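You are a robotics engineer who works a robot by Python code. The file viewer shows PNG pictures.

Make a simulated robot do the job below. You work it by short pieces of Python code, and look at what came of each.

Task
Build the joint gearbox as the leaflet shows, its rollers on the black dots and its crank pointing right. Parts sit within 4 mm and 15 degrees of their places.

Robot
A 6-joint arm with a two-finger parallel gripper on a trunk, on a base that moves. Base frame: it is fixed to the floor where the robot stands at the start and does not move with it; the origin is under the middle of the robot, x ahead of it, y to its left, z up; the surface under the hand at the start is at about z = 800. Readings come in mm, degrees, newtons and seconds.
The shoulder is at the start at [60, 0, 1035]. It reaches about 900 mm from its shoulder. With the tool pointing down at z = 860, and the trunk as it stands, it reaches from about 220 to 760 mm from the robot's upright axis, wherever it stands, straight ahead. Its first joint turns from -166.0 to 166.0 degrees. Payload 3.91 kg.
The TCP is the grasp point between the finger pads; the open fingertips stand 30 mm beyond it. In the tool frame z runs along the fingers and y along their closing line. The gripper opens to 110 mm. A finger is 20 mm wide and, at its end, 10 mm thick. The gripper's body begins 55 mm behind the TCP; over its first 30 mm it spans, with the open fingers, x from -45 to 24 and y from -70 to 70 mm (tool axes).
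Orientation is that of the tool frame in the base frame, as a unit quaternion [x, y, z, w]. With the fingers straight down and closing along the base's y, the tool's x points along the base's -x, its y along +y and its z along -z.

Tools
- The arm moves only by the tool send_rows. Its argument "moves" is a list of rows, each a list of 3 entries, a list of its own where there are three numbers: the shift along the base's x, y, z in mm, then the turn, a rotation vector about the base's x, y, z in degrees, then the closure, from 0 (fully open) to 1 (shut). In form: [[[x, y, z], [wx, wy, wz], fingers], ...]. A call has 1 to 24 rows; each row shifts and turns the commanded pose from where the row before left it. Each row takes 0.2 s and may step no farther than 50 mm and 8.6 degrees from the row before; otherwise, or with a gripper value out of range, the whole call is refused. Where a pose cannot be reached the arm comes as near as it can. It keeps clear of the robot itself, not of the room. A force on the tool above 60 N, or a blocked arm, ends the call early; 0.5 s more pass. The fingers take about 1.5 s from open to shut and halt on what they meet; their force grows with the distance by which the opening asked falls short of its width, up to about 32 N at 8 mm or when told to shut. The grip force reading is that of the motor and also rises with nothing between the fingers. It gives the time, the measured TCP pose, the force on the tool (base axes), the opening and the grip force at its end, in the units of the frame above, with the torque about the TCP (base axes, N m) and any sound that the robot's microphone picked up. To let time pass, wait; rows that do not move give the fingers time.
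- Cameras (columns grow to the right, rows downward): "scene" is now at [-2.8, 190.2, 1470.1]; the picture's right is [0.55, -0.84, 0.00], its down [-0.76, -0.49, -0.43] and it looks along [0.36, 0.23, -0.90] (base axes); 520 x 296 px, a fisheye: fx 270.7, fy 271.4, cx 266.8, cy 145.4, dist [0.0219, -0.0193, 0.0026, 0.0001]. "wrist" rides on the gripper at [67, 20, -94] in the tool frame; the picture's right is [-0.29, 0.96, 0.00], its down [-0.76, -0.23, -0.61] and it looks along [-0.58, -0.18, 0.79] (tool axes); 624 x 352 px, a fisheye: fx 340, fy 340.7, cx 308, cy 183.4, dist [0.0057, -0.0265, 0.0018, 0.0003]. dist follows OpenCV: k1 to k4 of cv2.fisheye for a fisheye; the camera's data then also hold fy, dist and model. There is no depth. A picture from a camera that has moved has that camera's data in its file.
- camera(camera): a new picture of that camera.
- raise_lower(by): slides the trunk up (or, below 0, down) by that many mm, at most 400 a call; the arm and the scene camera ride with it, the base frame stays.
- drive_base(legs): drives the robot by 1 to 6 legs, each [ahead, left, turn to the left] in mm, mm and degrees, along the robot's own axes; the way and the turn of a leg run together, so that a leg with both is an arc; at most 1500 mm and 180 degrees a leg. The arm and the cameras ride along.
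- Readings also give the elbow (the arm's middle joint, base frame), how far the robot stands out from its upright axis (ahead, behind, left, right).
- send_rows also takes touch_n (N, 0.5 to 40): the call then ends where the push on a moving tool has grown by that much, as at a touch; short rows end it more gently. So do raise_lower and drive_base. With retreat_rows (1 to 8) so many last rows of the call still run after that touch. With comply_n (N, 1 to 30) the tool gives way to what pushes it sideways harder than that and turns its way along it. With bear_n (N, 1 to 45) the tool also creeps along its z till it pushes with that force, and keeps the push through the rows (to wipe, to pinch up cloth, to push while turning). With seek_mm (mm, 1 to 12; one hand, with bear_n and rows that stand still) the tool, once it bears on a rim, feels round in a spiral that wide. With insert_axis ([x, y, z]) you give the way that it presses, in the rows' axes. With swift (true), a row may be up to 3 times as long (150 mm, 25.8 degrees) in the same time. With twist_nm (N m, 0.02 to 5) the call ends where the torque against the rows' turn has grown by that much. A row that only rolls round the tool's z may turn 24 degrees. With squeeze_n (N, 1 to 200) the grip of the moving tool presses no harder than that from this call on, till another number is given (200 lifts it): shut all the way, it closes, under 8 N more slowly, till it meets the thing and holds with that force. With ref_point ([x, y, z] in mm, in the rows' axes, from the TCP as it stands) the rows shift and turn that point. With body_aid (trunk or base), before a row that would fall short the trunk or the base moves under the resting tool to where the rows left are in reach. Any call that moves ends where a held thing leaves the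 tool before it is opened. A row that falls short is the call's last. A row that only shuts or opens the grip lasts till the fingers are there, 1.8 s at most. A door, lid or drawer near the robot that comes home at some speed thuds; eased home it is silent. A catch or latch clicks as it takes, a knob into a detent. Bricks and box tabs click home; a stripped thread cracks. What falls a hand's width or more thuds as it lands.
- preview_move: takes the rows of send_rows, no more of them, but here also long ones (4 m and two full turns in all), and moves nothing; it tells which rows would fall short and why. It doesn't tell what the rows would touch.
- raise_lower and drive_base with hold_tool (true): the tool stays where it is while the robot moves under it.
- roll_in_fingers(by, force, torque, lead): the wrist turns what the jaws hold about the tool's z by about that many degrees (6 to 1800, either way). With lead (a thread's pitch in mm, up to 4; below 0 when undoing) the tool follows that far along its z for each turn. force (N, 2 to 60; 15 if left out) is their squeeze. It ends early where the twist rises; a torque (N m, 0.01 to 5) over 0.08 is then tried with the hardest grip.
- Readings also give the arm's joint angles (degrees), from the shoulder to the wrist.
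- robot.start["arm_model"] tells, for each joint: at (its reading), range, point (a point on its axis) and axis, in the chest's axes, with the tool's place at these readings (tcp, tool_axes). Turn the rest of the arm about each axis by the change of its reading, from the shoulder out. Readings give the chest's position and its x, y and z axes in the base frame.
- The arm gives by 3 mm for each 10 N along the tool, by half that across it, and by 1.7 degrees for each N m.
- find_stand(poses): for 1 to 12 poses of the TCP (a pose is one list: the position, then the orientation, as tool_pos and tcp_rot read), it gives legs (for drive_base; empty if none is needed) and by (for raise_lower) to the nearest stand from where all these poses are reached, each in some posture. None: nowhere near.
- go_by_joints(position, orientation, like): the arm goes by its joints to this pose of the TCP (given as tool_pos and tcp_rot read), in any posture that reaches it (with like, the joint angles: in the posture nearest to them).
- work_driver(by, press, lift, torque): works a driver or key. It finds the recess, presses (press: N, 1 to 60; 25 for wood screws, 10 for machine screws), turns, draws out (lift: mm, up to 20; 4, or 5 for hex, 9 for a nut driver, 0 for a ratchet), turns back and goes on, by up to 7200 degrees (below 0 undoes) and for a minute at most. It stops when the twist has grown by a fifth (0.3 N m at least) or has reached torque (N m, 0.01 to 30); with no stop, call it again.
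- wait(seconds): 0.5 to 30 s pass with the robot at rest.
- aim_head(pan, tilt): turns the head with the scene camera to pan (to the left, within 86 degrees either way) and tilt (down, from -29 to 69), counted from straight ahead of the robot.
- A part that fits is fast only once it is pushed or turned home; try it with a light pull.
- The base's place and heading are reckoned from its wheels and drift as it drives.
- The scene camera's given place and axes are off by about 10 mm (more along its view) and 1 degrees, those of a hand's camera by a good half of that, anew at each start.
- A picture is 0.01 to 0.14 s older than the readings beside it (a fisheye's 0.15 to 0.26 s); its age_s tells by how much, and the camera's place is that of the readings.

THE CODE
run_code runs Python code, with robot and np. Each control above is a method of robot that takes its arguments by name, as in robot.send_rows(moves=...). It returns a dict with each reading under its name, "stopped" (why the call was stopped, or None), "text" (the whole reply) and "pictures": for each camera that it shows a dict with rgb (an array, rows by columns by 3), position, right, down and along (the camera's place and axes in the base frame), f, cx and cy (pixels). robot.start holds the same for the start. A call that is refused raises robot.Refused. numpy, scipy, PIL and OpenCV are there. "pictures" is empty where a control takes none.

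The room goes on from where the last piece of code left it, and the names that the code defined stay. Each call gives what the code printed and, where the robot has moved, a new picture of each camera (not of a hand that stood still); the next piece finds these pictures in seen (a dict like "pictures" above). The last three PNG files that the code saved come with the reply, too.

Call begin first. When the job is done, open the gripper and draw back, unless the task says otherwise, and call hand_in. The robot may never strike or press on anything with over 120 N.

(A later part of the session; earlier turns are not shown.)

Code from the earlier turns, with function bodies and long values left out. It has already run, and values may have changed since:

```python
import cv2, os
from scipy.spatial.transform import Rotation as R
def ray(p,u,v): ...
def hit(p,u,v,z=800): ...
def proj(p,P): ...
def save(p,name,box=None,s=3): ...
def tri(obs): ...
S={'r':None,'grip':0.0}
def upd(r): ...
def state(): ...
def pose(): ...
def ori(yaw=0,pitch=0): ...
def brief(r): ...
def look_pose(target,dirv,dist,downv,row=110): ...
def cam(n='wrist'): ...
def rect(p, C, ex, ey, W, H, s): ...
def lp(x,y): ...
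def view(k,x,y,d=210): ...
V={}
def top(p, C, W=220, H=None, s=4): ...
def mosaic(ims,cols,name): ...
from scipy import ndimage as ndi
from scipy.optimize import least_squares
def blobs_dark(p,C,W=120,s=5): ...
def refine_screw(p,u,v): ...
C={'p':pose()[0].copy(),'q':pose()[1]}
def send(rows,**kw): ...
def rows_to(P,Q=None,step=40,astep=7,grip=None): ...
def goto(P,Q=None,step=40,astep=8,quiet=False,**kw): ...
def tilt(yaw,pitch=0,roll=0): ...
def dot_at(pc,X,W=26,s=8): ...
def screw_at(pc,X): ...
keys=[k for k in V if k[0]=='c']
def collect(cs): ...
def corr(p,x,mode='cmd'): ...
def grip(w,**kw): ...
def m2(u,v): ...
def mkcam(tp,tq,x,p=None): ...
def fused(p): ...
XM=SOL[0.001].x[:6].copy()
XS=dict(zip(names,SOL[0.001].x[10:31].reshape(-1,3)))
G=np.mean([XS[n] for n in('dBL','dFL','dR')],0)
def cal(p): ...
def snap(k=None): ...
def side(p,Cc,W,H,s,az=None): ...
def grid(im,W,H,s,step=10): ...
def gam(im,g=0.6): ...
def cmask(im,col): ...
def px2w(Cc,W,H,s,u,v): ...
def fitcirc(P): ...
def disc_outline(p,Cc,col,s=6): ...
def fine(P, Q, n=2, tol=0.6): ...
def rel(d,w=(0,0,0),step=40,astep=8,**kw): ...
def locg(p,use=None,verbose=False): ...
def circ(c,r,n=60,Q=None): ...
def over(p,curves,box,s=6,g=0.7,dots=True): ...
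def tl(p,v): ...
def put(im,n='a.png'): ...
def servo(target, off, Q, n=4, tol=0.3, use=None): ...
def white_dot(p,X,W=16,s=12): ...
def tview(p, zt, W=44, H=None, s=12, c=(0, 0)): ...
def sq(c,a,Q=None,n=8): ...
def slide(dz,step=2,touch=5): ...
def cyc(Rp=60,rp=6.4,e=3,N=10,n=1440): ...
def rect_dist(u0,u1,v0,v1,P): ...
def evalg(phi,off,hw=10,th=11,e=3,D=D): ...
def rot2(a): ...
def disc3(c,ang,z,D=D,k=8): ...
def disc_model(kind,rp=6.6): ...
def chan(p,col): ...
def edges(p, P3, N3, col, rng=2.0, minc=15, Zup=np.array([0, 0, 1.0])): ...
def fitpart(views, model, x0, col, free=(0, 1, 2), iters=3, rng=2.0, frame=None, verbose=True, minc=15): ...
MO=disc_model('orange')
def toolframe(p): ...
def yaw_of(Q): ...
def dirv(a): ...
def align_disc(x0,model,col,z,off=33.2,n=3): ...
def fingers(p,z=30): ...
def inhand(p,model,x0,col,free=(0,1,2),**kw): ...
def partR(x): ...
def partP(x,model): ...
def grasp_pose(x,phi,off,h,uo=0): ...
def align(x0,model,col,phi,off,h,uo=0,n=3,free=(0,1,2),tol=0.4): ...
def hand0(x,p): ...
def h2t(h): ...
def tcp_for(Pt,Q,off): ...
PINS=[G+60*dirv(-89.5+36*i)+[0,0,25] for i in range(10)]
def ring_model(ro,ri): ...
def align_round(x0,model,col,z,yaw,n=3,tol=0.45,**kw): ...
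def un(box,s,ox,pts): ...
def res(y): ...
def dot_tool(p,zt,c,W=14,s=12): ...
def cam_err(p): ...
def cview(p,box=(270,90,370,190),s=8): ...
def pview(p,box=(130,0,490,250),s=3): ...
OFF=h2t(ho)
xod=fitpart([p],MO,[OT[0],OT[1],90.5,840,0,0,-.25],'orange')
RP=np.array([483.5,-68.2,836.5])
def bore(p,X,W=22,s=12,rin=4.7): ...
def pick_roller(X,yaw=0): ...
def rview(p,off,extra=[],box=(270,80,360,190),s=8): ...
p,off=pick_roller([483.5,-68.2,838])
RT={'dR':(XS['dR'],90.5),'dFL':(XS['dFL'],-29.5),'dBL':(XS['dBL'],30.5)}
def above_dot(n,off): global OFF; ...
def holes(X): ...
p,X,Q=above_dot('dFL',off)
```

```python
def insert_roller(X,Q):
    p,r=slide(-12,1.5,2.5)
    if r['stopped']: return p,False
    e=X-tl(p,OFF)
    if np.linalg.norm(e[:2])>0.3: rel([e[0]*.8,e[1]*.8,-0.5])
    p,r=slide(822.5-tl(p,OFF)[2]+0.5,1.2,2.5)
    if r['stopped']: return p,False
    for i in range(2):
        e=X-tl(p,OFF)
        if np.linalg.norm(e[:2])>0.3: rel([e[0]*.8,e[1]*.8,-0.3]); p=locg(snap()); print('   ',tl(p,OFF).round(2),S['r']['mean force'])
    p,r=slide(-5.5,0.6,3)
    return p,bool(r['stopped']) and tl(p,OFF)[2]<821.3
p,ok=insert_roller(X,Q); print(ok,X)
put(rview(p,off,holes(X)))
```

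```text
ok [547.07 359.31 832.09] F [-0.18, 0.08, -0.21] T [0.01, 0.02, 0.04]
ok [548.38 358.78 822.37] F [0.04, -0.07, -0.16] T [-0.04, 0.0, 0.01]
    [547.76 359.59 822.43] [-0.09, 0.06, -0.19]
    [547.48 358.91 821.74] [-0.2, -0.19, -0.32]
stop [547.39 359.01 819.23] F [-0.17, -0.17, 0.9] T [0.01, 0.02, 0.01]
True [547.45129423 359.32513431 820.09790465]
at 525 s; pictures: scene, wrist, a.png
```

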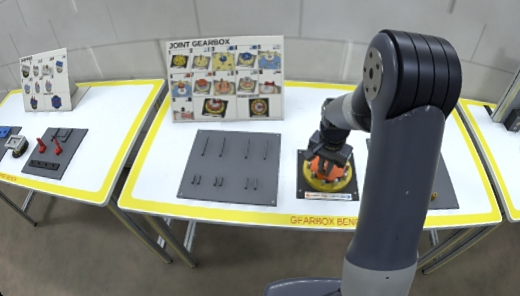

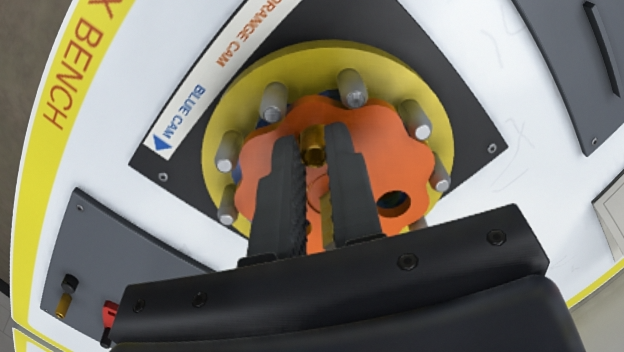

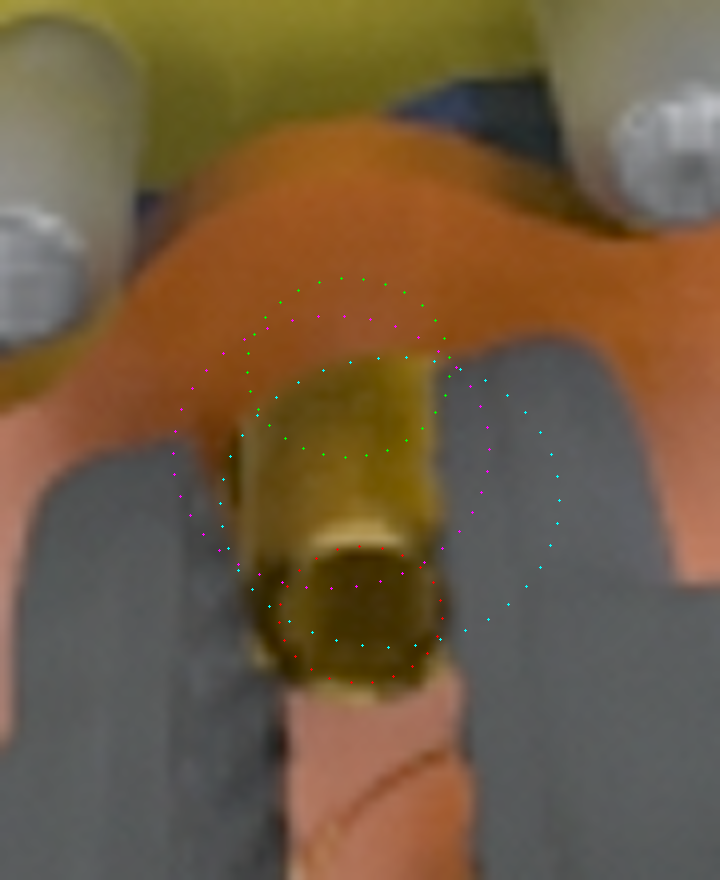

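```python
def release_roller(X):
    grip(20); r=rel([0,0,16],step=3,touch_n=3); assert not r['stopped']
    p=locg(snap()); Y,q=bore(p,np.array([X[0],X[1],850.])); print('roller at',Y.round(2),'err',(Y-X)[:2].round(2),q)
    rel([0,0,55],step=20)
release_roller(X)
goto([520,150,945],ori(0),quiet=True)
goto([484.7,1.2,900],ori(0),quiet=True)
p,off=pick_roller([484.7,1.2,838])
put(rview(p,off))
```

```text
roller at [546.83 359.2  850.  ] err [-0.62 -0.12] 199.78653
[484.74   1.49 838.  ] 196.1775
[484.95   1.03 838.  ] [ -1.99  -1.79 -33.24] 148.98827
[484.91   1.24 838.  ] [ 0.37  1.41 -1.95] [ 0.   -0.17  0.12] 141.8473
[484.7    1.28 838.  ] [0.54 0.22 0.04] [-0.04 -0.15  0.11] 123.41815
[484.16   0.99 838.  ] [-1.02 -0.17  1.07] [-0.02 -0.19  0.08] 119.096695
[483.87   1.53 838.  ] [ 0.52  0.46 -0.29] [-0.11  0.19  0.03] 136.18126
12.9 20.3 [0.43, -0.66, 1.16]
in hand [-0.46  0.13 21.25] 66.68957
at 545 s; pictures: scene, wrist, a.png
```

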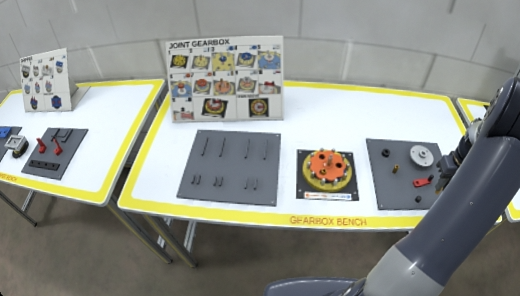

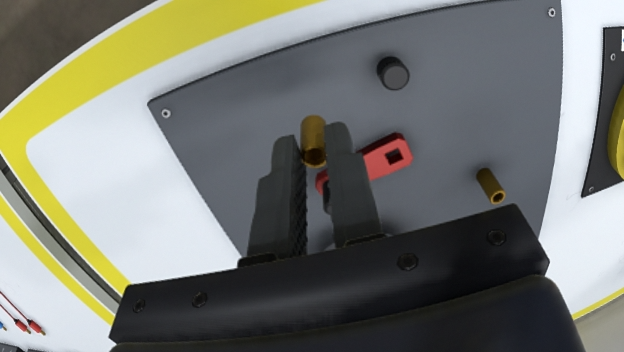

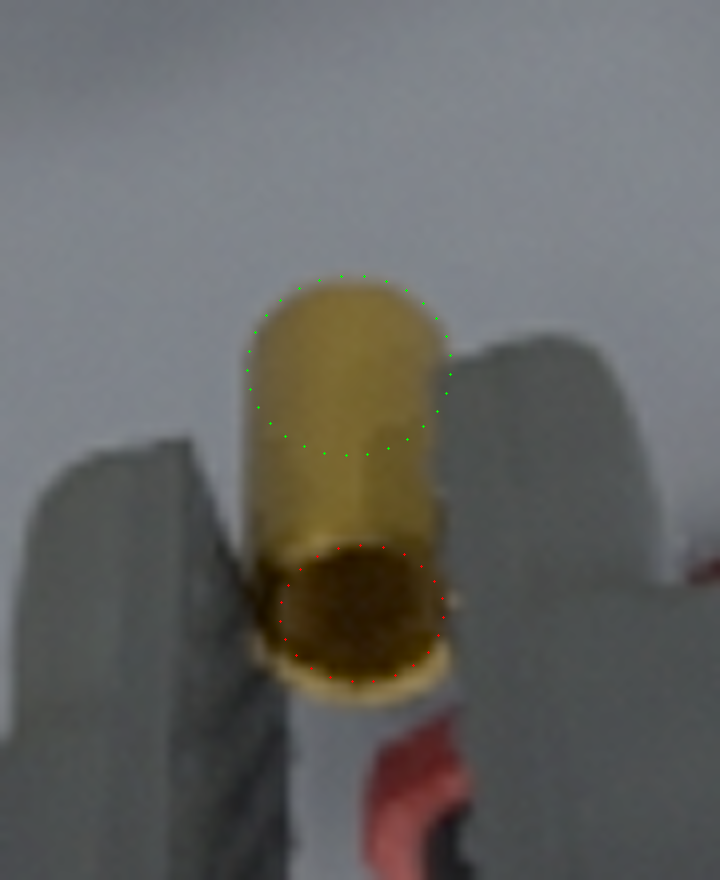

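```python
off=np.array([-0.35,0.0,21.1])
p,X,Q=above_dot('dBL',off)
a=rview(p,off,holes(X))
assert np.linalg.norm((X-tl(p,OFF))[:2])<0.8
p,ok=insert_roller(X,Q); print(ok,X)
mosaic([a,rview(p,off,holes(X))],2,'a.png')
```

```text
servo [ 0.48  1.32 -4.47] [-0.16 -0.38  0.29]
 servo [0.11 0.15 0.11] [-0.11 -0.03  0.27]
locg ['sBL', 'sBR'] [-0.29 -0.56 -0.13 -0.03  0.02 -0.  ] cost 0.6
ok [606.64 360.21 831.84] F [0.05, 0.11, 0.19] T [0.01, -0.02, -0.01]
ok [608.01 360.44 821.71] F [-0.56, 0.12, 0.12] T [0.0, -0.03, -0.03]
    [605.86 359.65 821.69] [-0.11, -0.1, -0.29]
    [605.84 359.64 821.73] [-0.08, -0.06, 0.14]
stop [605.8  360.62 820.74] F [-0.04, -0.19, -0.29] T [0.0, 0.01, 0.01]
True [606.44482645 359.814689   819.98387876]
at 562 s; pictures: scene, wrist, a.png
```

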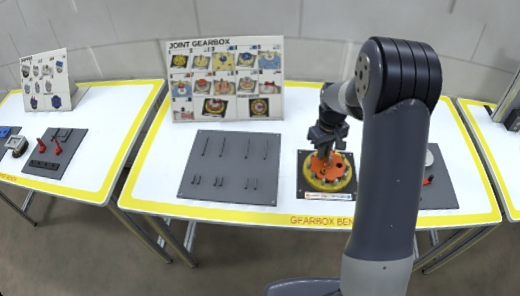

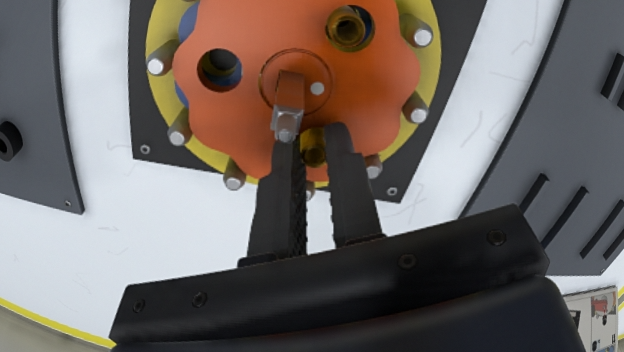

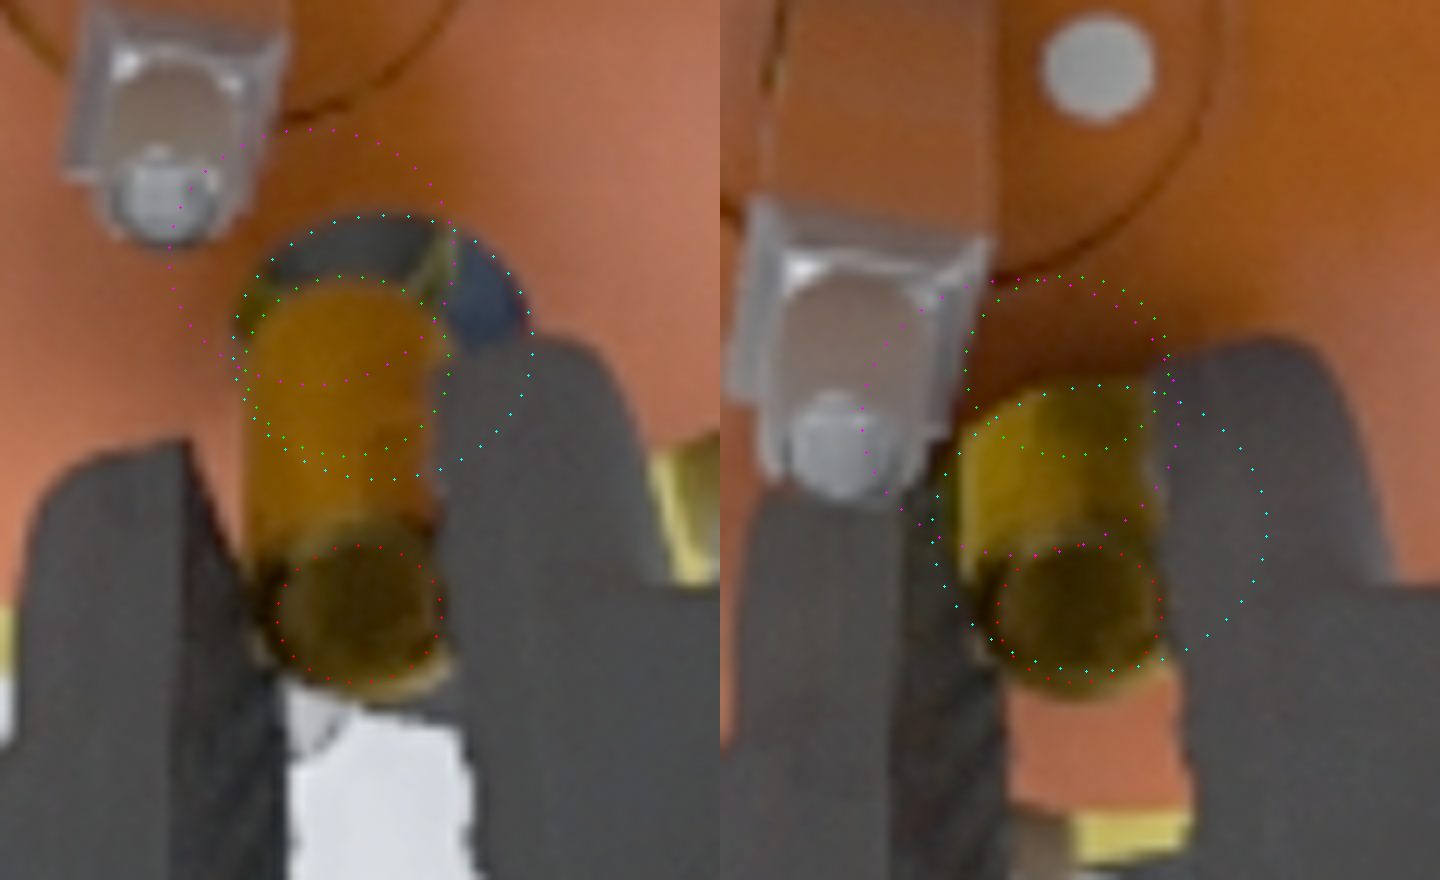

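```python
def pin_at(p,X,W=18,s=10):
    uv=proj(p,X)[0]
    if not(12<uv[0]<612 and 12<uv[1]<260): return None
    v=ndi.gaussian_filter(top(p,X,W,W,s).astype(np.float32).min(2),1.2)
    yy,xx=np.mgrid[-60:61,-60:61]; rr=np.hypot(yy,xx)/s
    a=((rr>2.4)&(rr<3.6)).astype(np.float32); b=((rr>4.0)&(rr<5.2)).astype(np.float32); K=a/a.sum()-b/b.sum()
    c=cv2.filter2D(v,-1,K,borderType=cv2.BORDER_REPLICATE); m=65; c=c[m:-m,m:-m]; i,j=np.unravel_index(c.argmax(),c.shape)
    if c.max()<35 or min(i,j)==0 or max(i,j)==c.shape[0]-1: return None
    # all round contrast, so that hidden pins are left out
    t=np.linspace(0,2*np.pi,12,endpoint=False); f=lambda r_: ndi.map_coordinates(v,[i+m+r_*s*np.sin(t),j+m+r_*s*np.cos(t)],order=1)
    if (f(2.8)-f(4.8)>15).sum()<11: return None
    return proj(p,np.r_[px2w(X,W,W,s,j+m,i+m),X[2]])[0]
# calibrate pin tops from the stored open views
PO={i:[] for i in range(10)}
for k in keys+['a0','a1','a2','a3','a4']:
    pc=locg(V[k])
    for i,X_ in enumerate(PINS):
        uv=pin_at(pc,X_)
        if uv is not None: PO[i].append((pc,*uv))
PT=np.array([tri(PO[i])[0] for i in range(10)]); print([len(PO[i]) for i in range(10)]); print((PT-np.array(PINS)).round(2))
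PINS=list(np.array(PINS)+(PT-np.array(PINS)).mean(0))
def locg(p,use=None,verbose=False):
    O=[]
    for n,X in list(XS.items())+[('p%d'%i,X) for i,X in enumerate(PINS)]:
        if n[0]=='d': continue
        try: uv={'s':screw_at,'p':pin_at}[n[0]](p,X)
        except Exception: uv=None
        if uv is not None: O.append((n,X,uv))
    if not O: 
        print('no features'); return p
    def res(d):
        c=mkcam(p['T']+d[:3],R.from_rotvec(d[3:],degrees=True)*p['Q'],XM)
        return np.concatenate([(proj(c,X)[0]-uv)/0.35 for n,X,uv in O]+[d/[.6,.6,.5,.1,.1,.1]])
    s_=least_squares(res,np.zeros(6),loss='soft_l1'); d=s_.x
    T=p['T']+d[:3];Q=R.from_rotvec(d[3:],degrees=True)*p['Q']
    c=mkcam(T,Q,XM,p); c['T'],c['Q']=T,Q
    if verbose: print('locg',[o[0] for o in O],d.round(2),'cost',round(s_.cost,1))
    return c
p=locg(snap(),verbose=True); print(tl(p,OFF),X); fitpart([p],MO,xod,'orange')
```

```text
[17, 17, 10, 8, 18, 21, 22, 17, 18, 20]
[[ 0.05  0.02 -0.06]
 [ 0.09 -0.01  0.01]
 [ 0.1  -0.02 -0.29]
 [ 0.11  0.12 -0.23]
 [ 0.01  0.18 -0.03]
 [ 0.01  0.13 -0.1 ]
 [ 0.06  0.11 -0.15]
 [ 0.11  0.08 -0.17]
 [ 0.15  0.03 -0.2 ]
 [ 0.03  0.07  0.07]]
locg ['sBL', 'sBR', 'p0', 'p1', 'p4', 'p5', 'p6'] [ 0.53 -0.67 -0.54  0.02 -0.   -0.01] cost 5.1
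[606.01493841 360.51738623 820.4628583 ] [606.44482645 359.814689   819.98387876]
fit [577.18 344.96  90.48 840.     0.     0.    -0.25] n 142 med 0.23
at 562 s; pictures: scene, wrist
```

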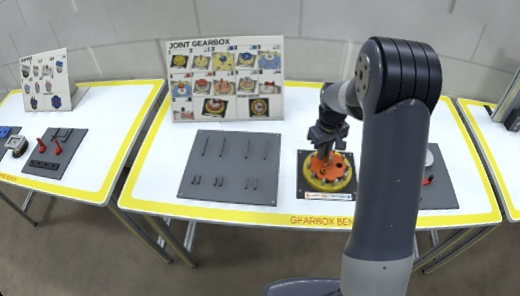

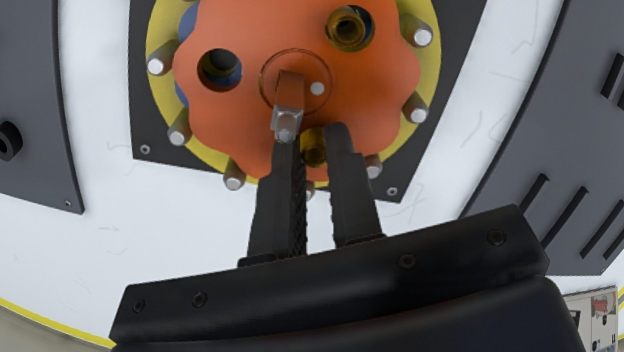

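```python
rel([0.4,-0.8,0.5]); p=locg(snap()); print(tl(p,OFF))
p,r=slide(-3.5,0.5,2.5)
release_roller(X)
goto([590,200,945],ori(0),quiet=True)
goto([585.5,115.8,900],ori(0),quiet=True)
p,off=pick_roller([585.5,115.8,838])
put(rview(p,off))
```

```text
[606.87696481 359.9208552  820.64112396]
stop [606.69 359.06 820.32] F [-0.22, 0.15, 0.41] T [0.0, 0.02, 0.0]
roller at [606.82 359.27 850.  ] err [ 0.38 -0.54] 106.29863
[585.62 116.01 838.  ] 159.69708
[584.75 115.8  838.  ] [ -0.85  -1.67 -31.03] 114.67748
[585.71 115.84 838.  ] [ 0.17 -0.02 -2.21] [-0.08 -0.13 -0.59] 117.20733
[585.17 115.88 838.  ] [-0.67  0.01 -0.37] [-0.03 -0.21 -0.08] 97.25035
[584.46 116.09 838.  ] [-1.08  0.42  1.29] [-0.06 -0.23 -0.12] 78.12521
[584.67 115.72 838.  ] [ 0.53 -0.44 -0.55] [-0.1   0.28 -0.03] 120.39762
13.2 19.6 [0.1, 0.2, 0.14]
in hand [-0.79 -0.29 22.22] 58.848614
at 585 s; pictures: scene, wrist, a.png
```

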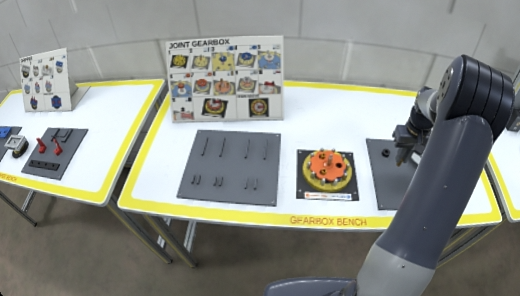

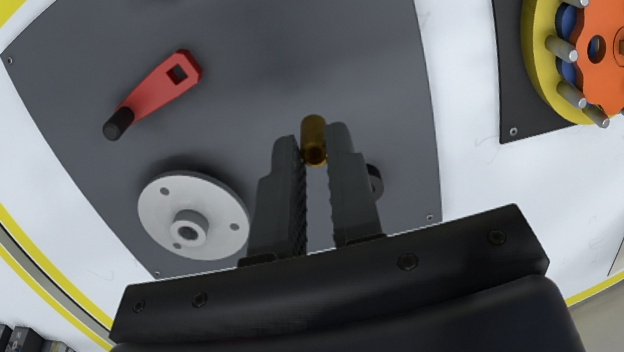

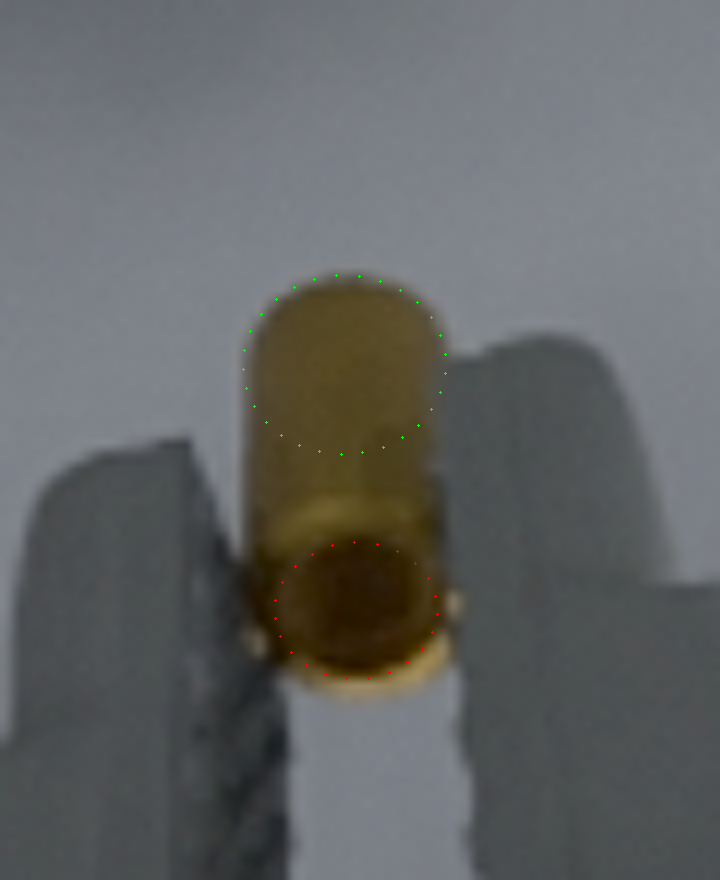

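```python
off=np.array([-0.45,0.0,22.0])
p,X,Q=above_dot('dR',off)
a=rview(p,off,holes(X))
assert np.linalg.norm((X-tl(p,OFF))[:2])<0.8
p,ok=insert_roller(X,Q); print(ok,X)
mosaic([a,rview(p,off,holes(X))],2,'a.png')
```

```text
servo [-0.72 -0.99 -2.07] [ 0.2   0.13 -0.16]
 servo [-0.25 -0.53  0.23] [ 0.17  0.15 -0.14]
 servo [-0.18 -0.04 -0.11] [-0.25  0.01 -0.16]
locg ['sBR', 'sFL', 'p1', 'p2', 'p6', 'p7', 'p8', 'p9'] [ 0.76 -0.16  0.65 -0.02 -0.04 -0.04] cost 3.0
ok [577.51 308.44 832.24] F [0.21, -0.42, -0.14] T [-0.02, -0.03, 0.01]
ok [577.9  308.29 823.22] F [0.21, -0.22, -0.13] T [0.02, 0.01, 0.0]
    [577.45 308.74 822.71] [0.21, -0.01, -0.24]
stop [577.17 309.2  820.  ] F [0.16, 0.43, 0.66] T [-0.01, 0.02, -0.05]
True [577.37244288 308.48486807 820.03178982]
at 602 s; pictures: scene, wrist, a.png
```

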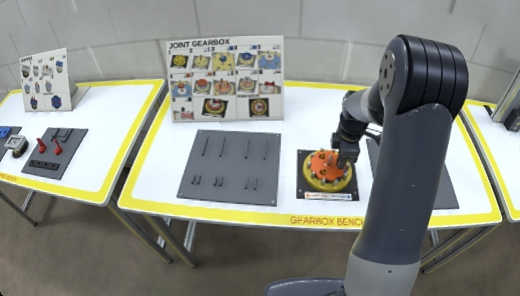

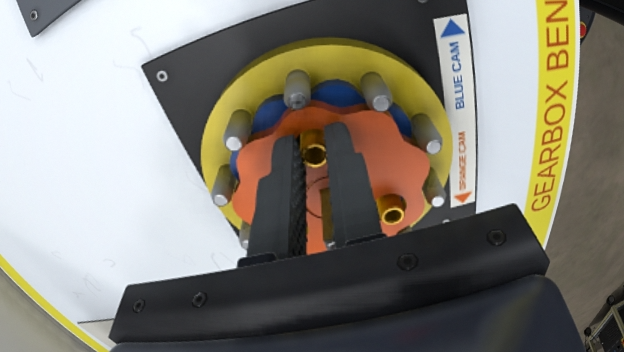

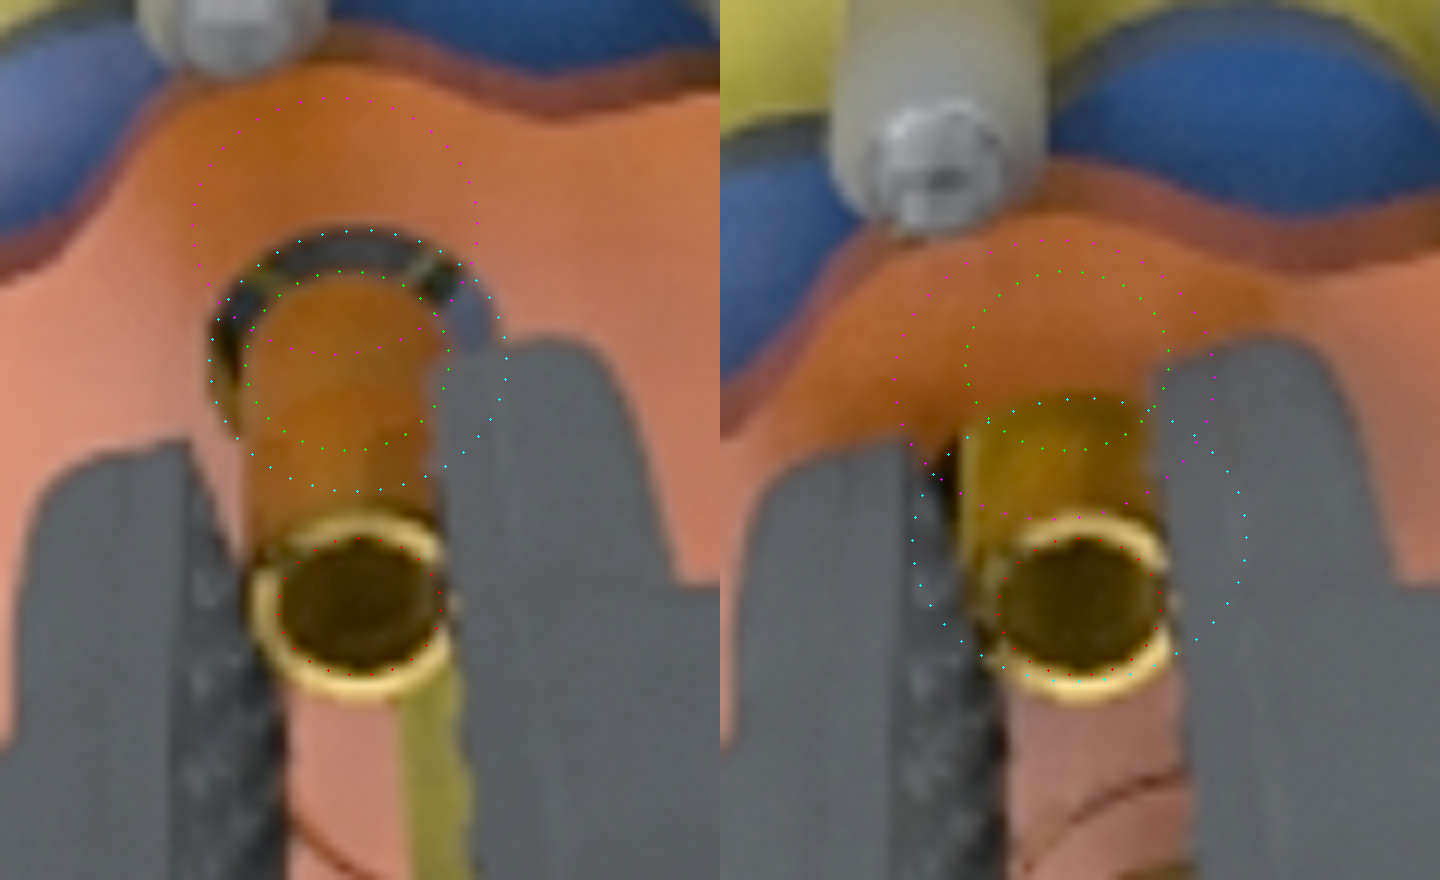

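```python
rel([0.1,-0.4,0.3]); release_roller(X)
goto([G[0],G[1],945],ori(45,-10),quiet=True); V['a6']=locg(snap(),verbose=True)
goto([G[0]+10,G[1],940],ori(0,-18),quiet=True); V['a7']=locg(snap(),verbose=True)
for n in RT:
    X=XS[n]; print(n,[ (bore(V[k],np.array([X[0],X[1],850.]))[0]-X)[:2].round(2) for k in('a6','a7')])
put(grid(gam(top(V['a7'],[G[0],G[1],850],130,130,6)),130,130,6))
grip(110)
goto([630,150,945],ori(0),quiet=True)
goto([650,5,915],ori(0,-15),quiet=True); snap('p0')
goto([640,100,905],ori(-90,10),quiet=True)
goto([640,70,870],ori(-90,42),quiet=True); snap('p1')
save(gam(V['p0']['rgb'],.85),'b.png',(190,10,430,200),5)
save(gam(V['p1']['rgb'],.7),'c.png',(190,10,430,200),5)
```

```text
roller at [577.5  307.86 850.  ] err [ 0.12 -0.62] 237.43517
locg ['sBR', 'sFL', 'p0', 'p1', 'p3', 'p5', 'p6', 'p7', 'p8', 'p9'] [ 0.77 -0.18  0.04 -0.02 -0.03 -0.1 ] cost 2.7
locg ['sBL', 'sFR', 'p0', 'p2', 'p4', 'p5', 'p6', 'p7', 'p8', 'p9'] [-1.02 -0.15  0.15 -0.01  0.03 -0.03] cost 1.9
dR [array([ 0.21, -0.38]), array([ 0.21, -0.29])]
dFL [array([-0.54, -0.21]), array([-0.38, -0.12])]
dBL [array([ 0.46, -0.54]), array([2.96, 5.12])]
at 621 s; pictures: scene, wrist, a.png, b.png, c.png
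```

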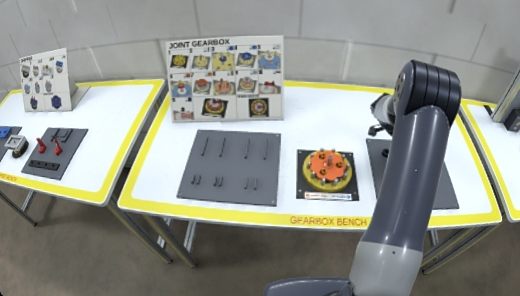

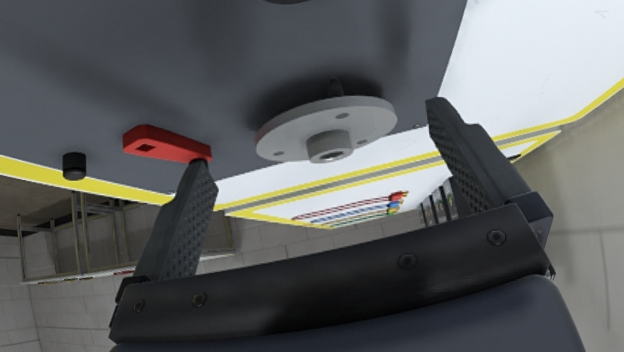

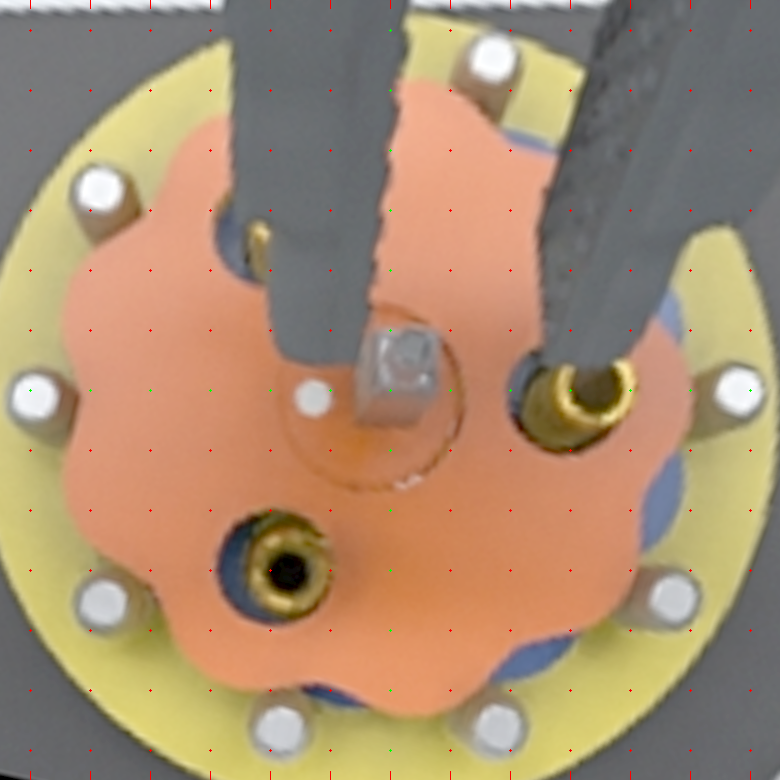

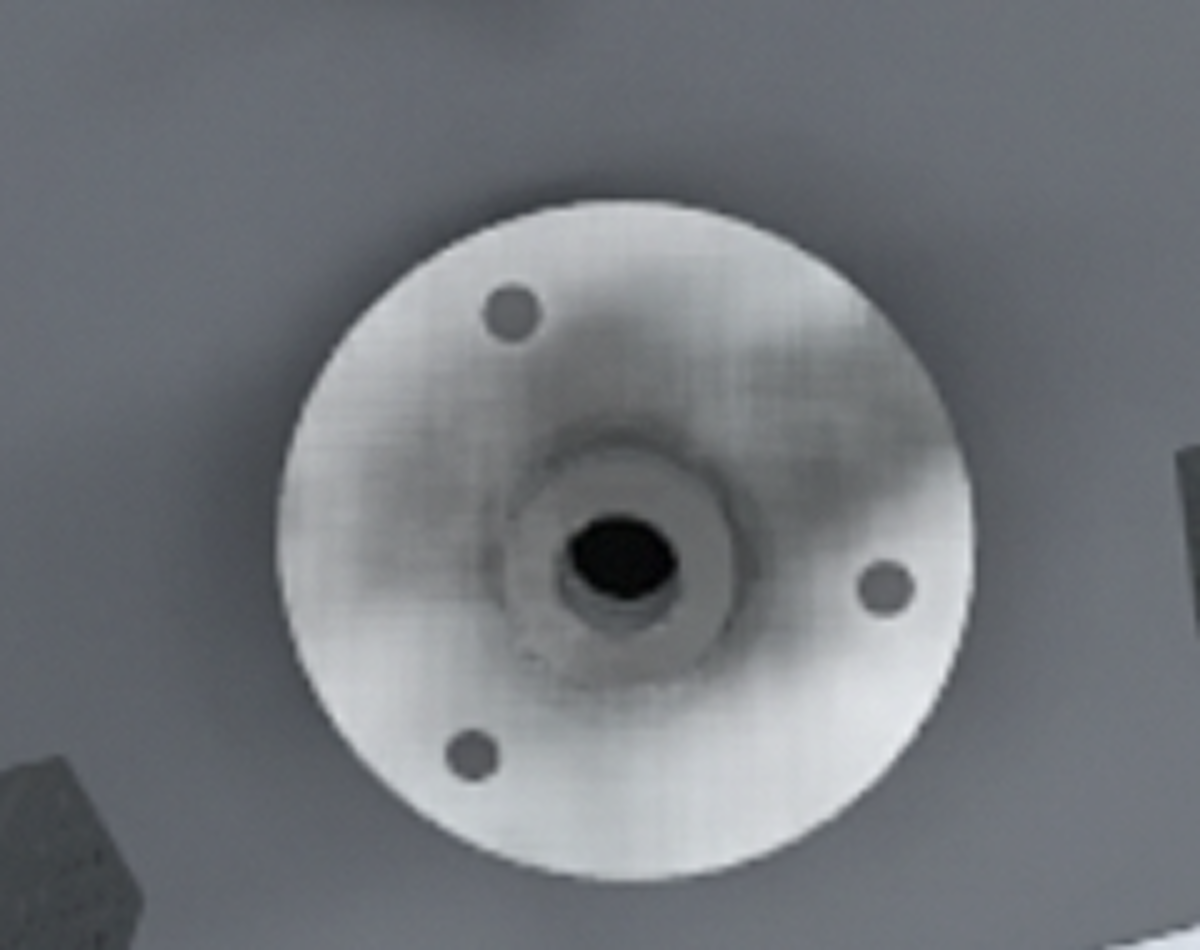

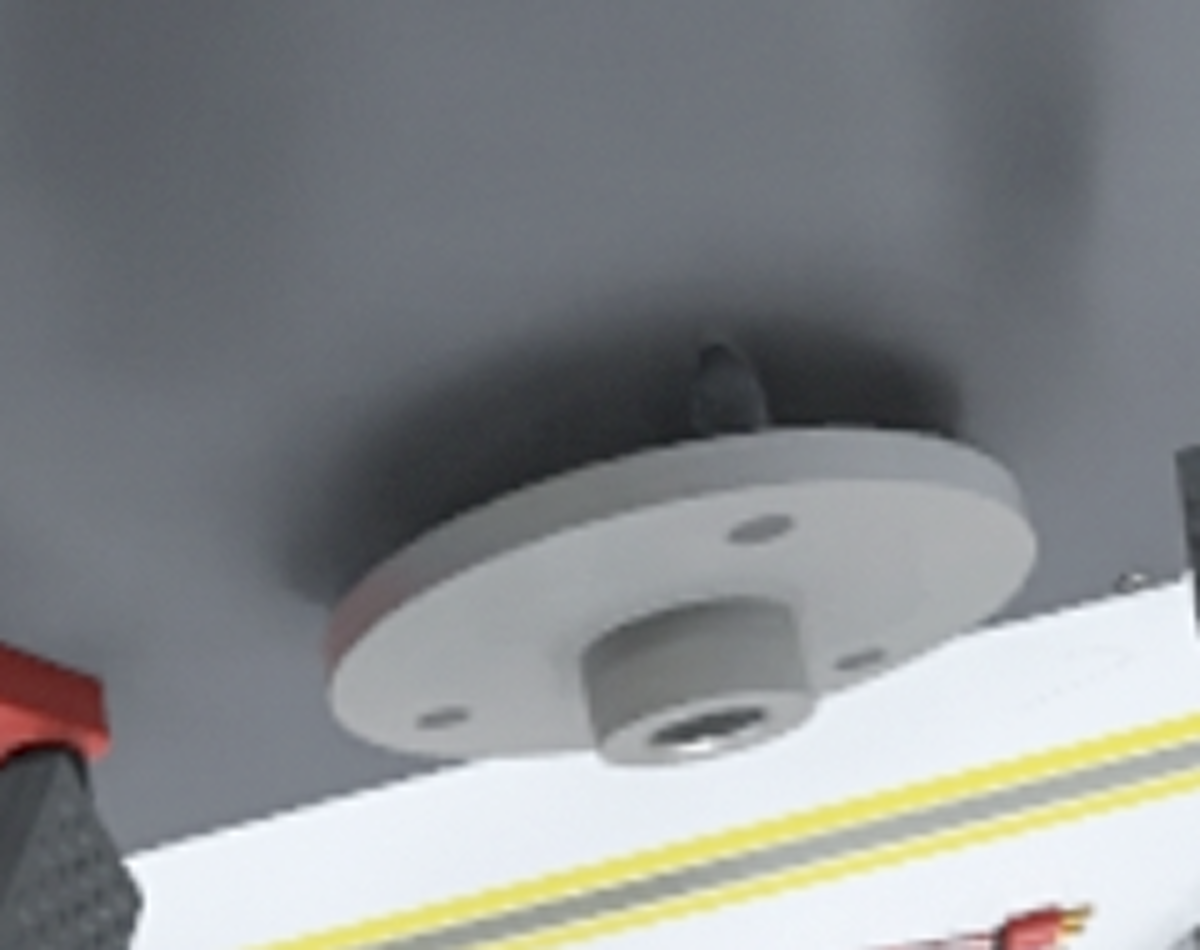

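```python
a=un((190,10),5,0,[(512,313),(885,588),(472,755),(619,574)]); b=un((190,10),5,0,[(442,717),(760,529),(860,660),(706,726)])
c=un((0,0),2,0,[(497,197),(613,267),(496,315),(533,273)])
M=[]
for i in range(4):
    X,e=tri([(V['p0'],*a[i]),(V['p1'],*b[i]),(V['r0'],*c[i])]); print(X.round(2),e); M.append(X)
M=np.array(M); pc=M[:3].mean(0); print(pc,np.linalg.norm(M[:3]-pc,axis=1),[np.degrees(np.arctan2(*(m-pc)[1::-1])).round(2) for m in M[:3]])
put(grid(gam(side(V['p1'],[M[1][0],M[1][1],825],50,50,14),.5),50,50,14,5))
put(grid(gam(side(V['p1'],[pc[0],pc[1],835],110,50,10),.7),110,50,10,5),'b.png')
put(grid(gam(top(V['p0'],[pc[0],pc[1],M[3][2]],50,50,14),.8),50,50,14,5),'c.png')
```

```text
[611.22  -2.59 829.5 ] [[-0.9, 0.0], [0.2, 0.1], [0.7, -0.2]]
[658.07  33.17 829.73] [[-0.6, -0.0], [0.2, 0.2], [0.5, -0.1]]
[665.55 -25.46 829.69] [[-0.7, 0.1], [0.2, 0.1], [0.5, -0.3]]
[644.77   1.92 840.74] [[-0.7, -0.1], [0.0, 0.0], [0.5, 0.1]]
[644.94573002   1.70544708 829.63884194] [34.00346983 34.09571873 34.10075969] [np.float64(-172.73), np.float64(67.37), np.float64(-52.82)]
at 621 s; pictures: a.png, b.png, c.png
```

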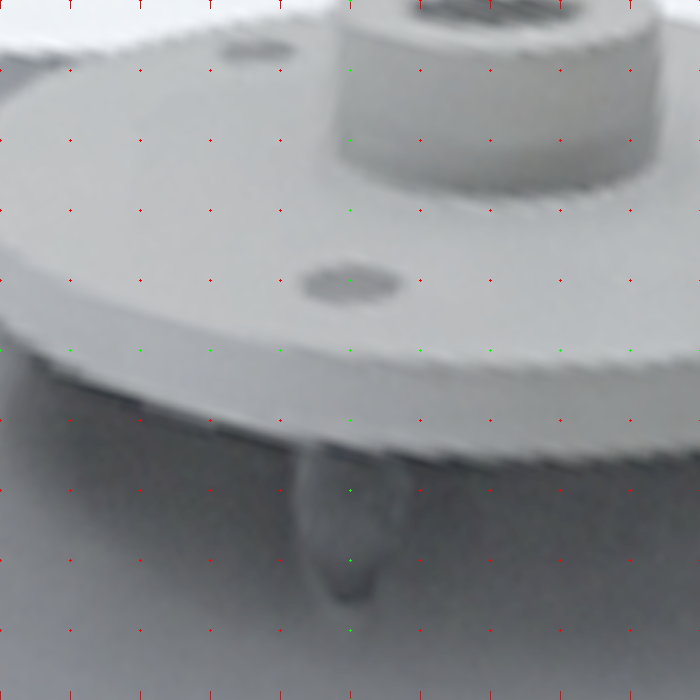

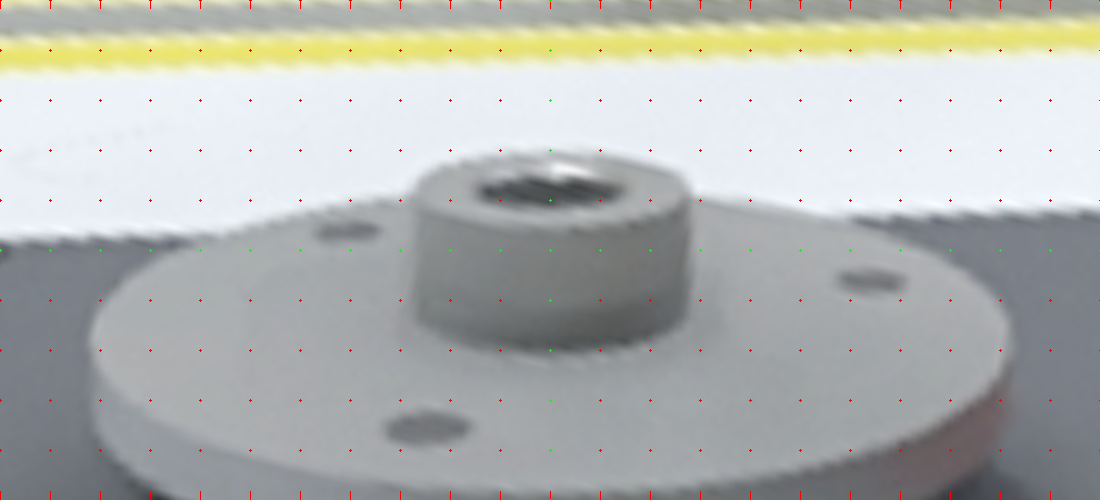

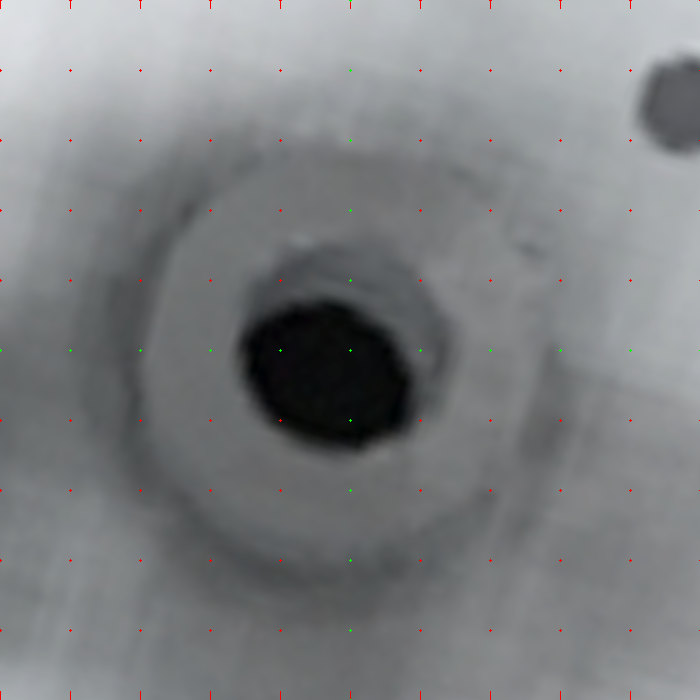

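```python
goto([640,70,930],ori(-60,10),quiet=True)
goto([645,2,910],ori(20),quiet=True); grip(42)
goto([645,1.7,880],ori(67.3),quiet=True)
def mark(p,X,W=16,s=12):
    v=ndi.gaussian_filter(top(p,X,W,W,s).astype(np.float32).mean(2),1.2)
    yy,xx=np.mgrid[-66:67,-66:67]; rr=np.hypot(yy,xx)/s
    a=((rr>3.8)&(rr<5.2)).astype(np.float32); b=((rr>1.5)&(rr<3.2)).astype(np.float32); K=a/a.sum()-b/b.sum()
    c=cv2.filter2D(v,-1,K,borderType=cv2.BORDER_REPLICATE); m=50; c=c[m:-m,m:-m]; i,j=np.unravel_index(c.argmax(),c.shape)
    return np.r_[px2w(X,W,W,s,j+m,i+m),X[2]],c.max()
def plate(p,c,ang,z,minq=12):
    A=[];B=[];qs=[]
    for k in range(3):
        Y,q=mark(p,np.r_[c[:2],z]+34*dirv(ang+120*k)); qs.append(round(float(q)))
        if q>minq: A.append(34*dirv(ang+120*k)[:2]);B.append(Y[:2])
    A=np.array(A);B=np.array(B); a=A-A.mean(0);b=B-B.mean(0)
    th=np.degrees(np.arctan2((a[:,0]*b[:,1]-a[:,1]*b[:,0]).sum(),(a*b).sum())); cc=B.mean(0)-rot2(th)@A.mean(0)
    print('plate',cc.round(2),round(ang+th,2),'scale',(np.linalg.norm(b)/np.linalg.norm(a)).round(4),qs)
    return np.r_[cc,z],ang+th
p=snap(); c,ang=plate(p,pc,67.3,829.7); e=c-p['T']; print(e)
assert np.linalg.norm(e[:2])<4
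rel([e[0],e[1],0]); r=rel([0,0,862.5-p['T'][2]],step=3,touch_n=3); assert not r['stopped']
for i in range(4):
    p=snap(); c,ang=plate(p,c,ang,829.7); e=c+[0,0,31.3]-p['T']; ew=(ori(ang)*p['Q'].inv()).as_rotvec(degrees=True); print(e.round(2),ew.round(2),S['r']['mean force'])
    if (np.linalg.norm(e[:2])<0.55 and abs(e[2])<0.7 and np.linalg.norm(ew[:2])<0.4) or i==3 or S['r']['mean force'][2]>1.5: break
    send([[(e*0.7).tolist(),(ew*0.6).tolist(),S['grip']]])
put(over(p,[circ(c,45,90),circ(c+[0,0,11.2],14,40)]+[circ(c+34*dirv(ang+120*k),3.5,12) for k in range(3)],(200,50,430,230),5))
```

```text
plate [644.1    2.72] 67.08 scale 1.0065 [97, 59, 65]
[ -2.94699568   1.35660908 -51.01291956]
plate [644.22   1.68] 67.05 scale 1.0038 [94, 44, 59]
[-1.15  0.01 -1.13] [ 0.02 -0.43 -0.21] [-0.15, -0.14, 0.0]
plate [645.35   1.86] 67.18 scale 1.0102 [91, 42, 60]
[ 0.79  0.23 -1.05] [-0.02  0.09  0.35] [0.23, -0.09, 0.16]
plate [644.86   2.18] 67.21 scale 1.0043 [92, 42, 62]
[ 0.61 -0.71  0.55] [-0.04 -0.04 -0.11] [-0.1, -0.04, 0.03]
plate [644.65   2.08] 67.14 scale 1.0037 [90, 40, 57]
[-0.01  0.46  1.4 ] [-0.05 -0.06 -0.13] [0.1, -0.22, 0.18]
at 636 s; pictures: scene, wrist, a.png
```

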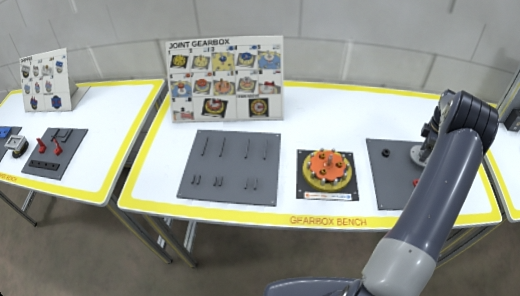

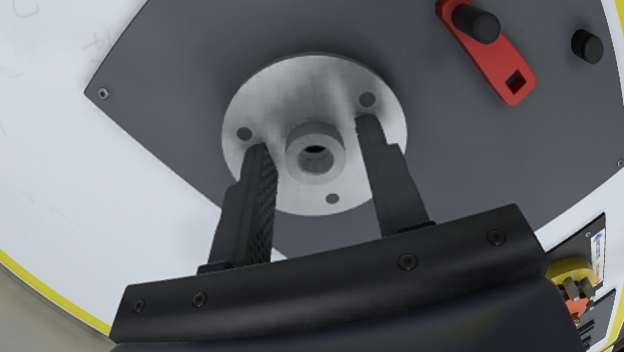

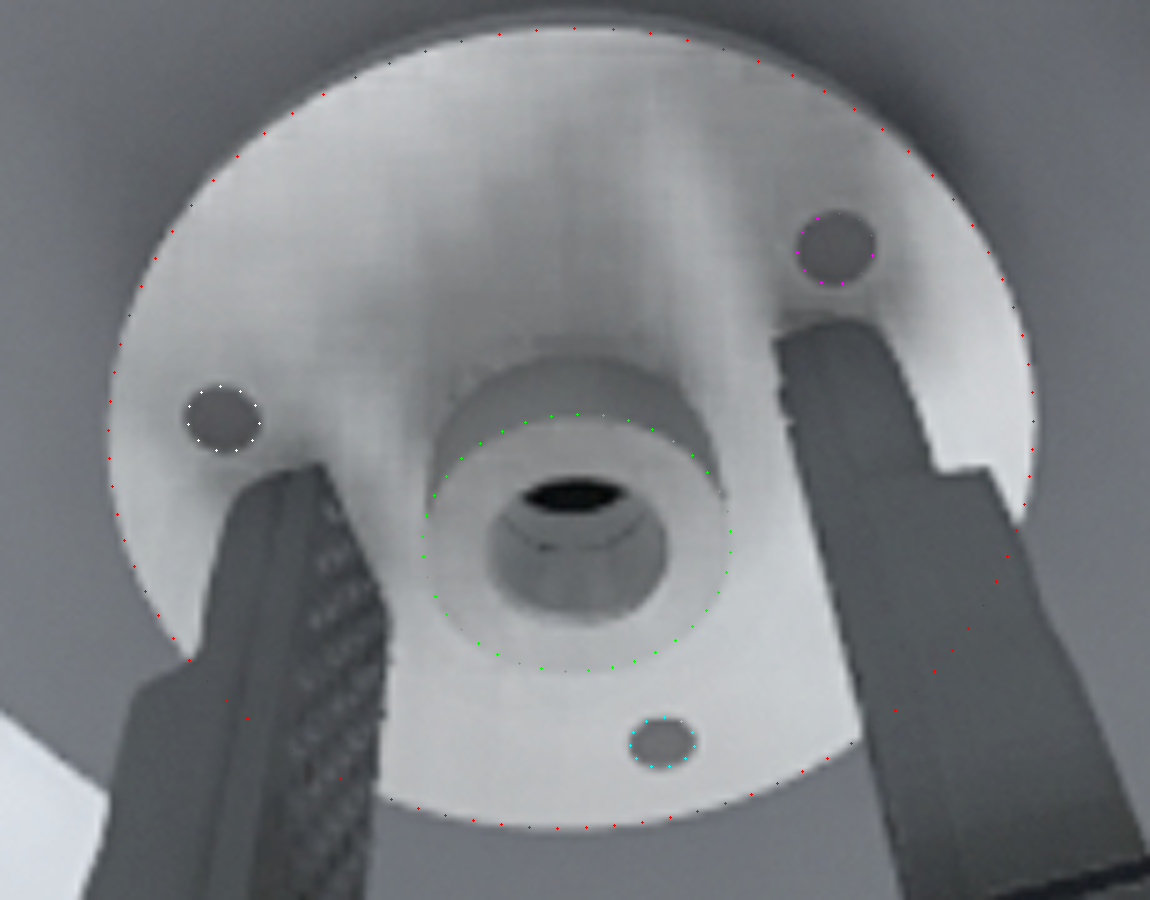

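```python
rel([0,0.3,0.9])
for w_ in(32,27.5,21):
    grip(w_); p=snap(); print(p['w'],S['r']['finger_force'],S['r']['mean force'])
c,ang=plate(p,c,ang,829.9); hp=hand0(np.array([c[0],c[1],ang,c[2],0,0,0]),p); print(hp.round(2))
rel([0,0,8],step=2); rel([0,0,25],step=8)
def plate_hand(p,h):
    o,Qf=toolframe(p); obs=[]
    mk=lambda h: Qf.apply(np.array([np.r_[h[:2],h[3]]+34*dirv(h[2]+120*k) for k in range(3)]))+o
    for X_ in mk(h):
        Y,q=mark(p,X_); obs.append(proj(p,Y)[0])
    s_=least_squares(lambda y:(proj(p,mk(y))-obs).ravel(),h[:4]); print('in hand',s_.x.round(2),s_.fun.round(1)); return s_.x
p=snap(); print(S['r']['mean force']); hp=plate_hand(p,hp)
```

```text
31.5 0.1 [0.04, -0.23, -0.27]
27.8 0.0 [0.06, 0.31, 0.24]
27.1 19.4 [-0.1, -0.32, -0.19]
plate [644.58   2.73] 67.16 scale 1.0074 [90, 67, 70]
[  0.34  -0.04  -0.15 -32.27  -0.11  -0.36   0.  ]
[0.17, 0.12, -1.17]
in hand [ -0.46   0.18  -0.13 -30.89] [ 0.1  0.  -0.   0.  -0.  -0.1]
at 643 s; pictures: scene, wrist
```

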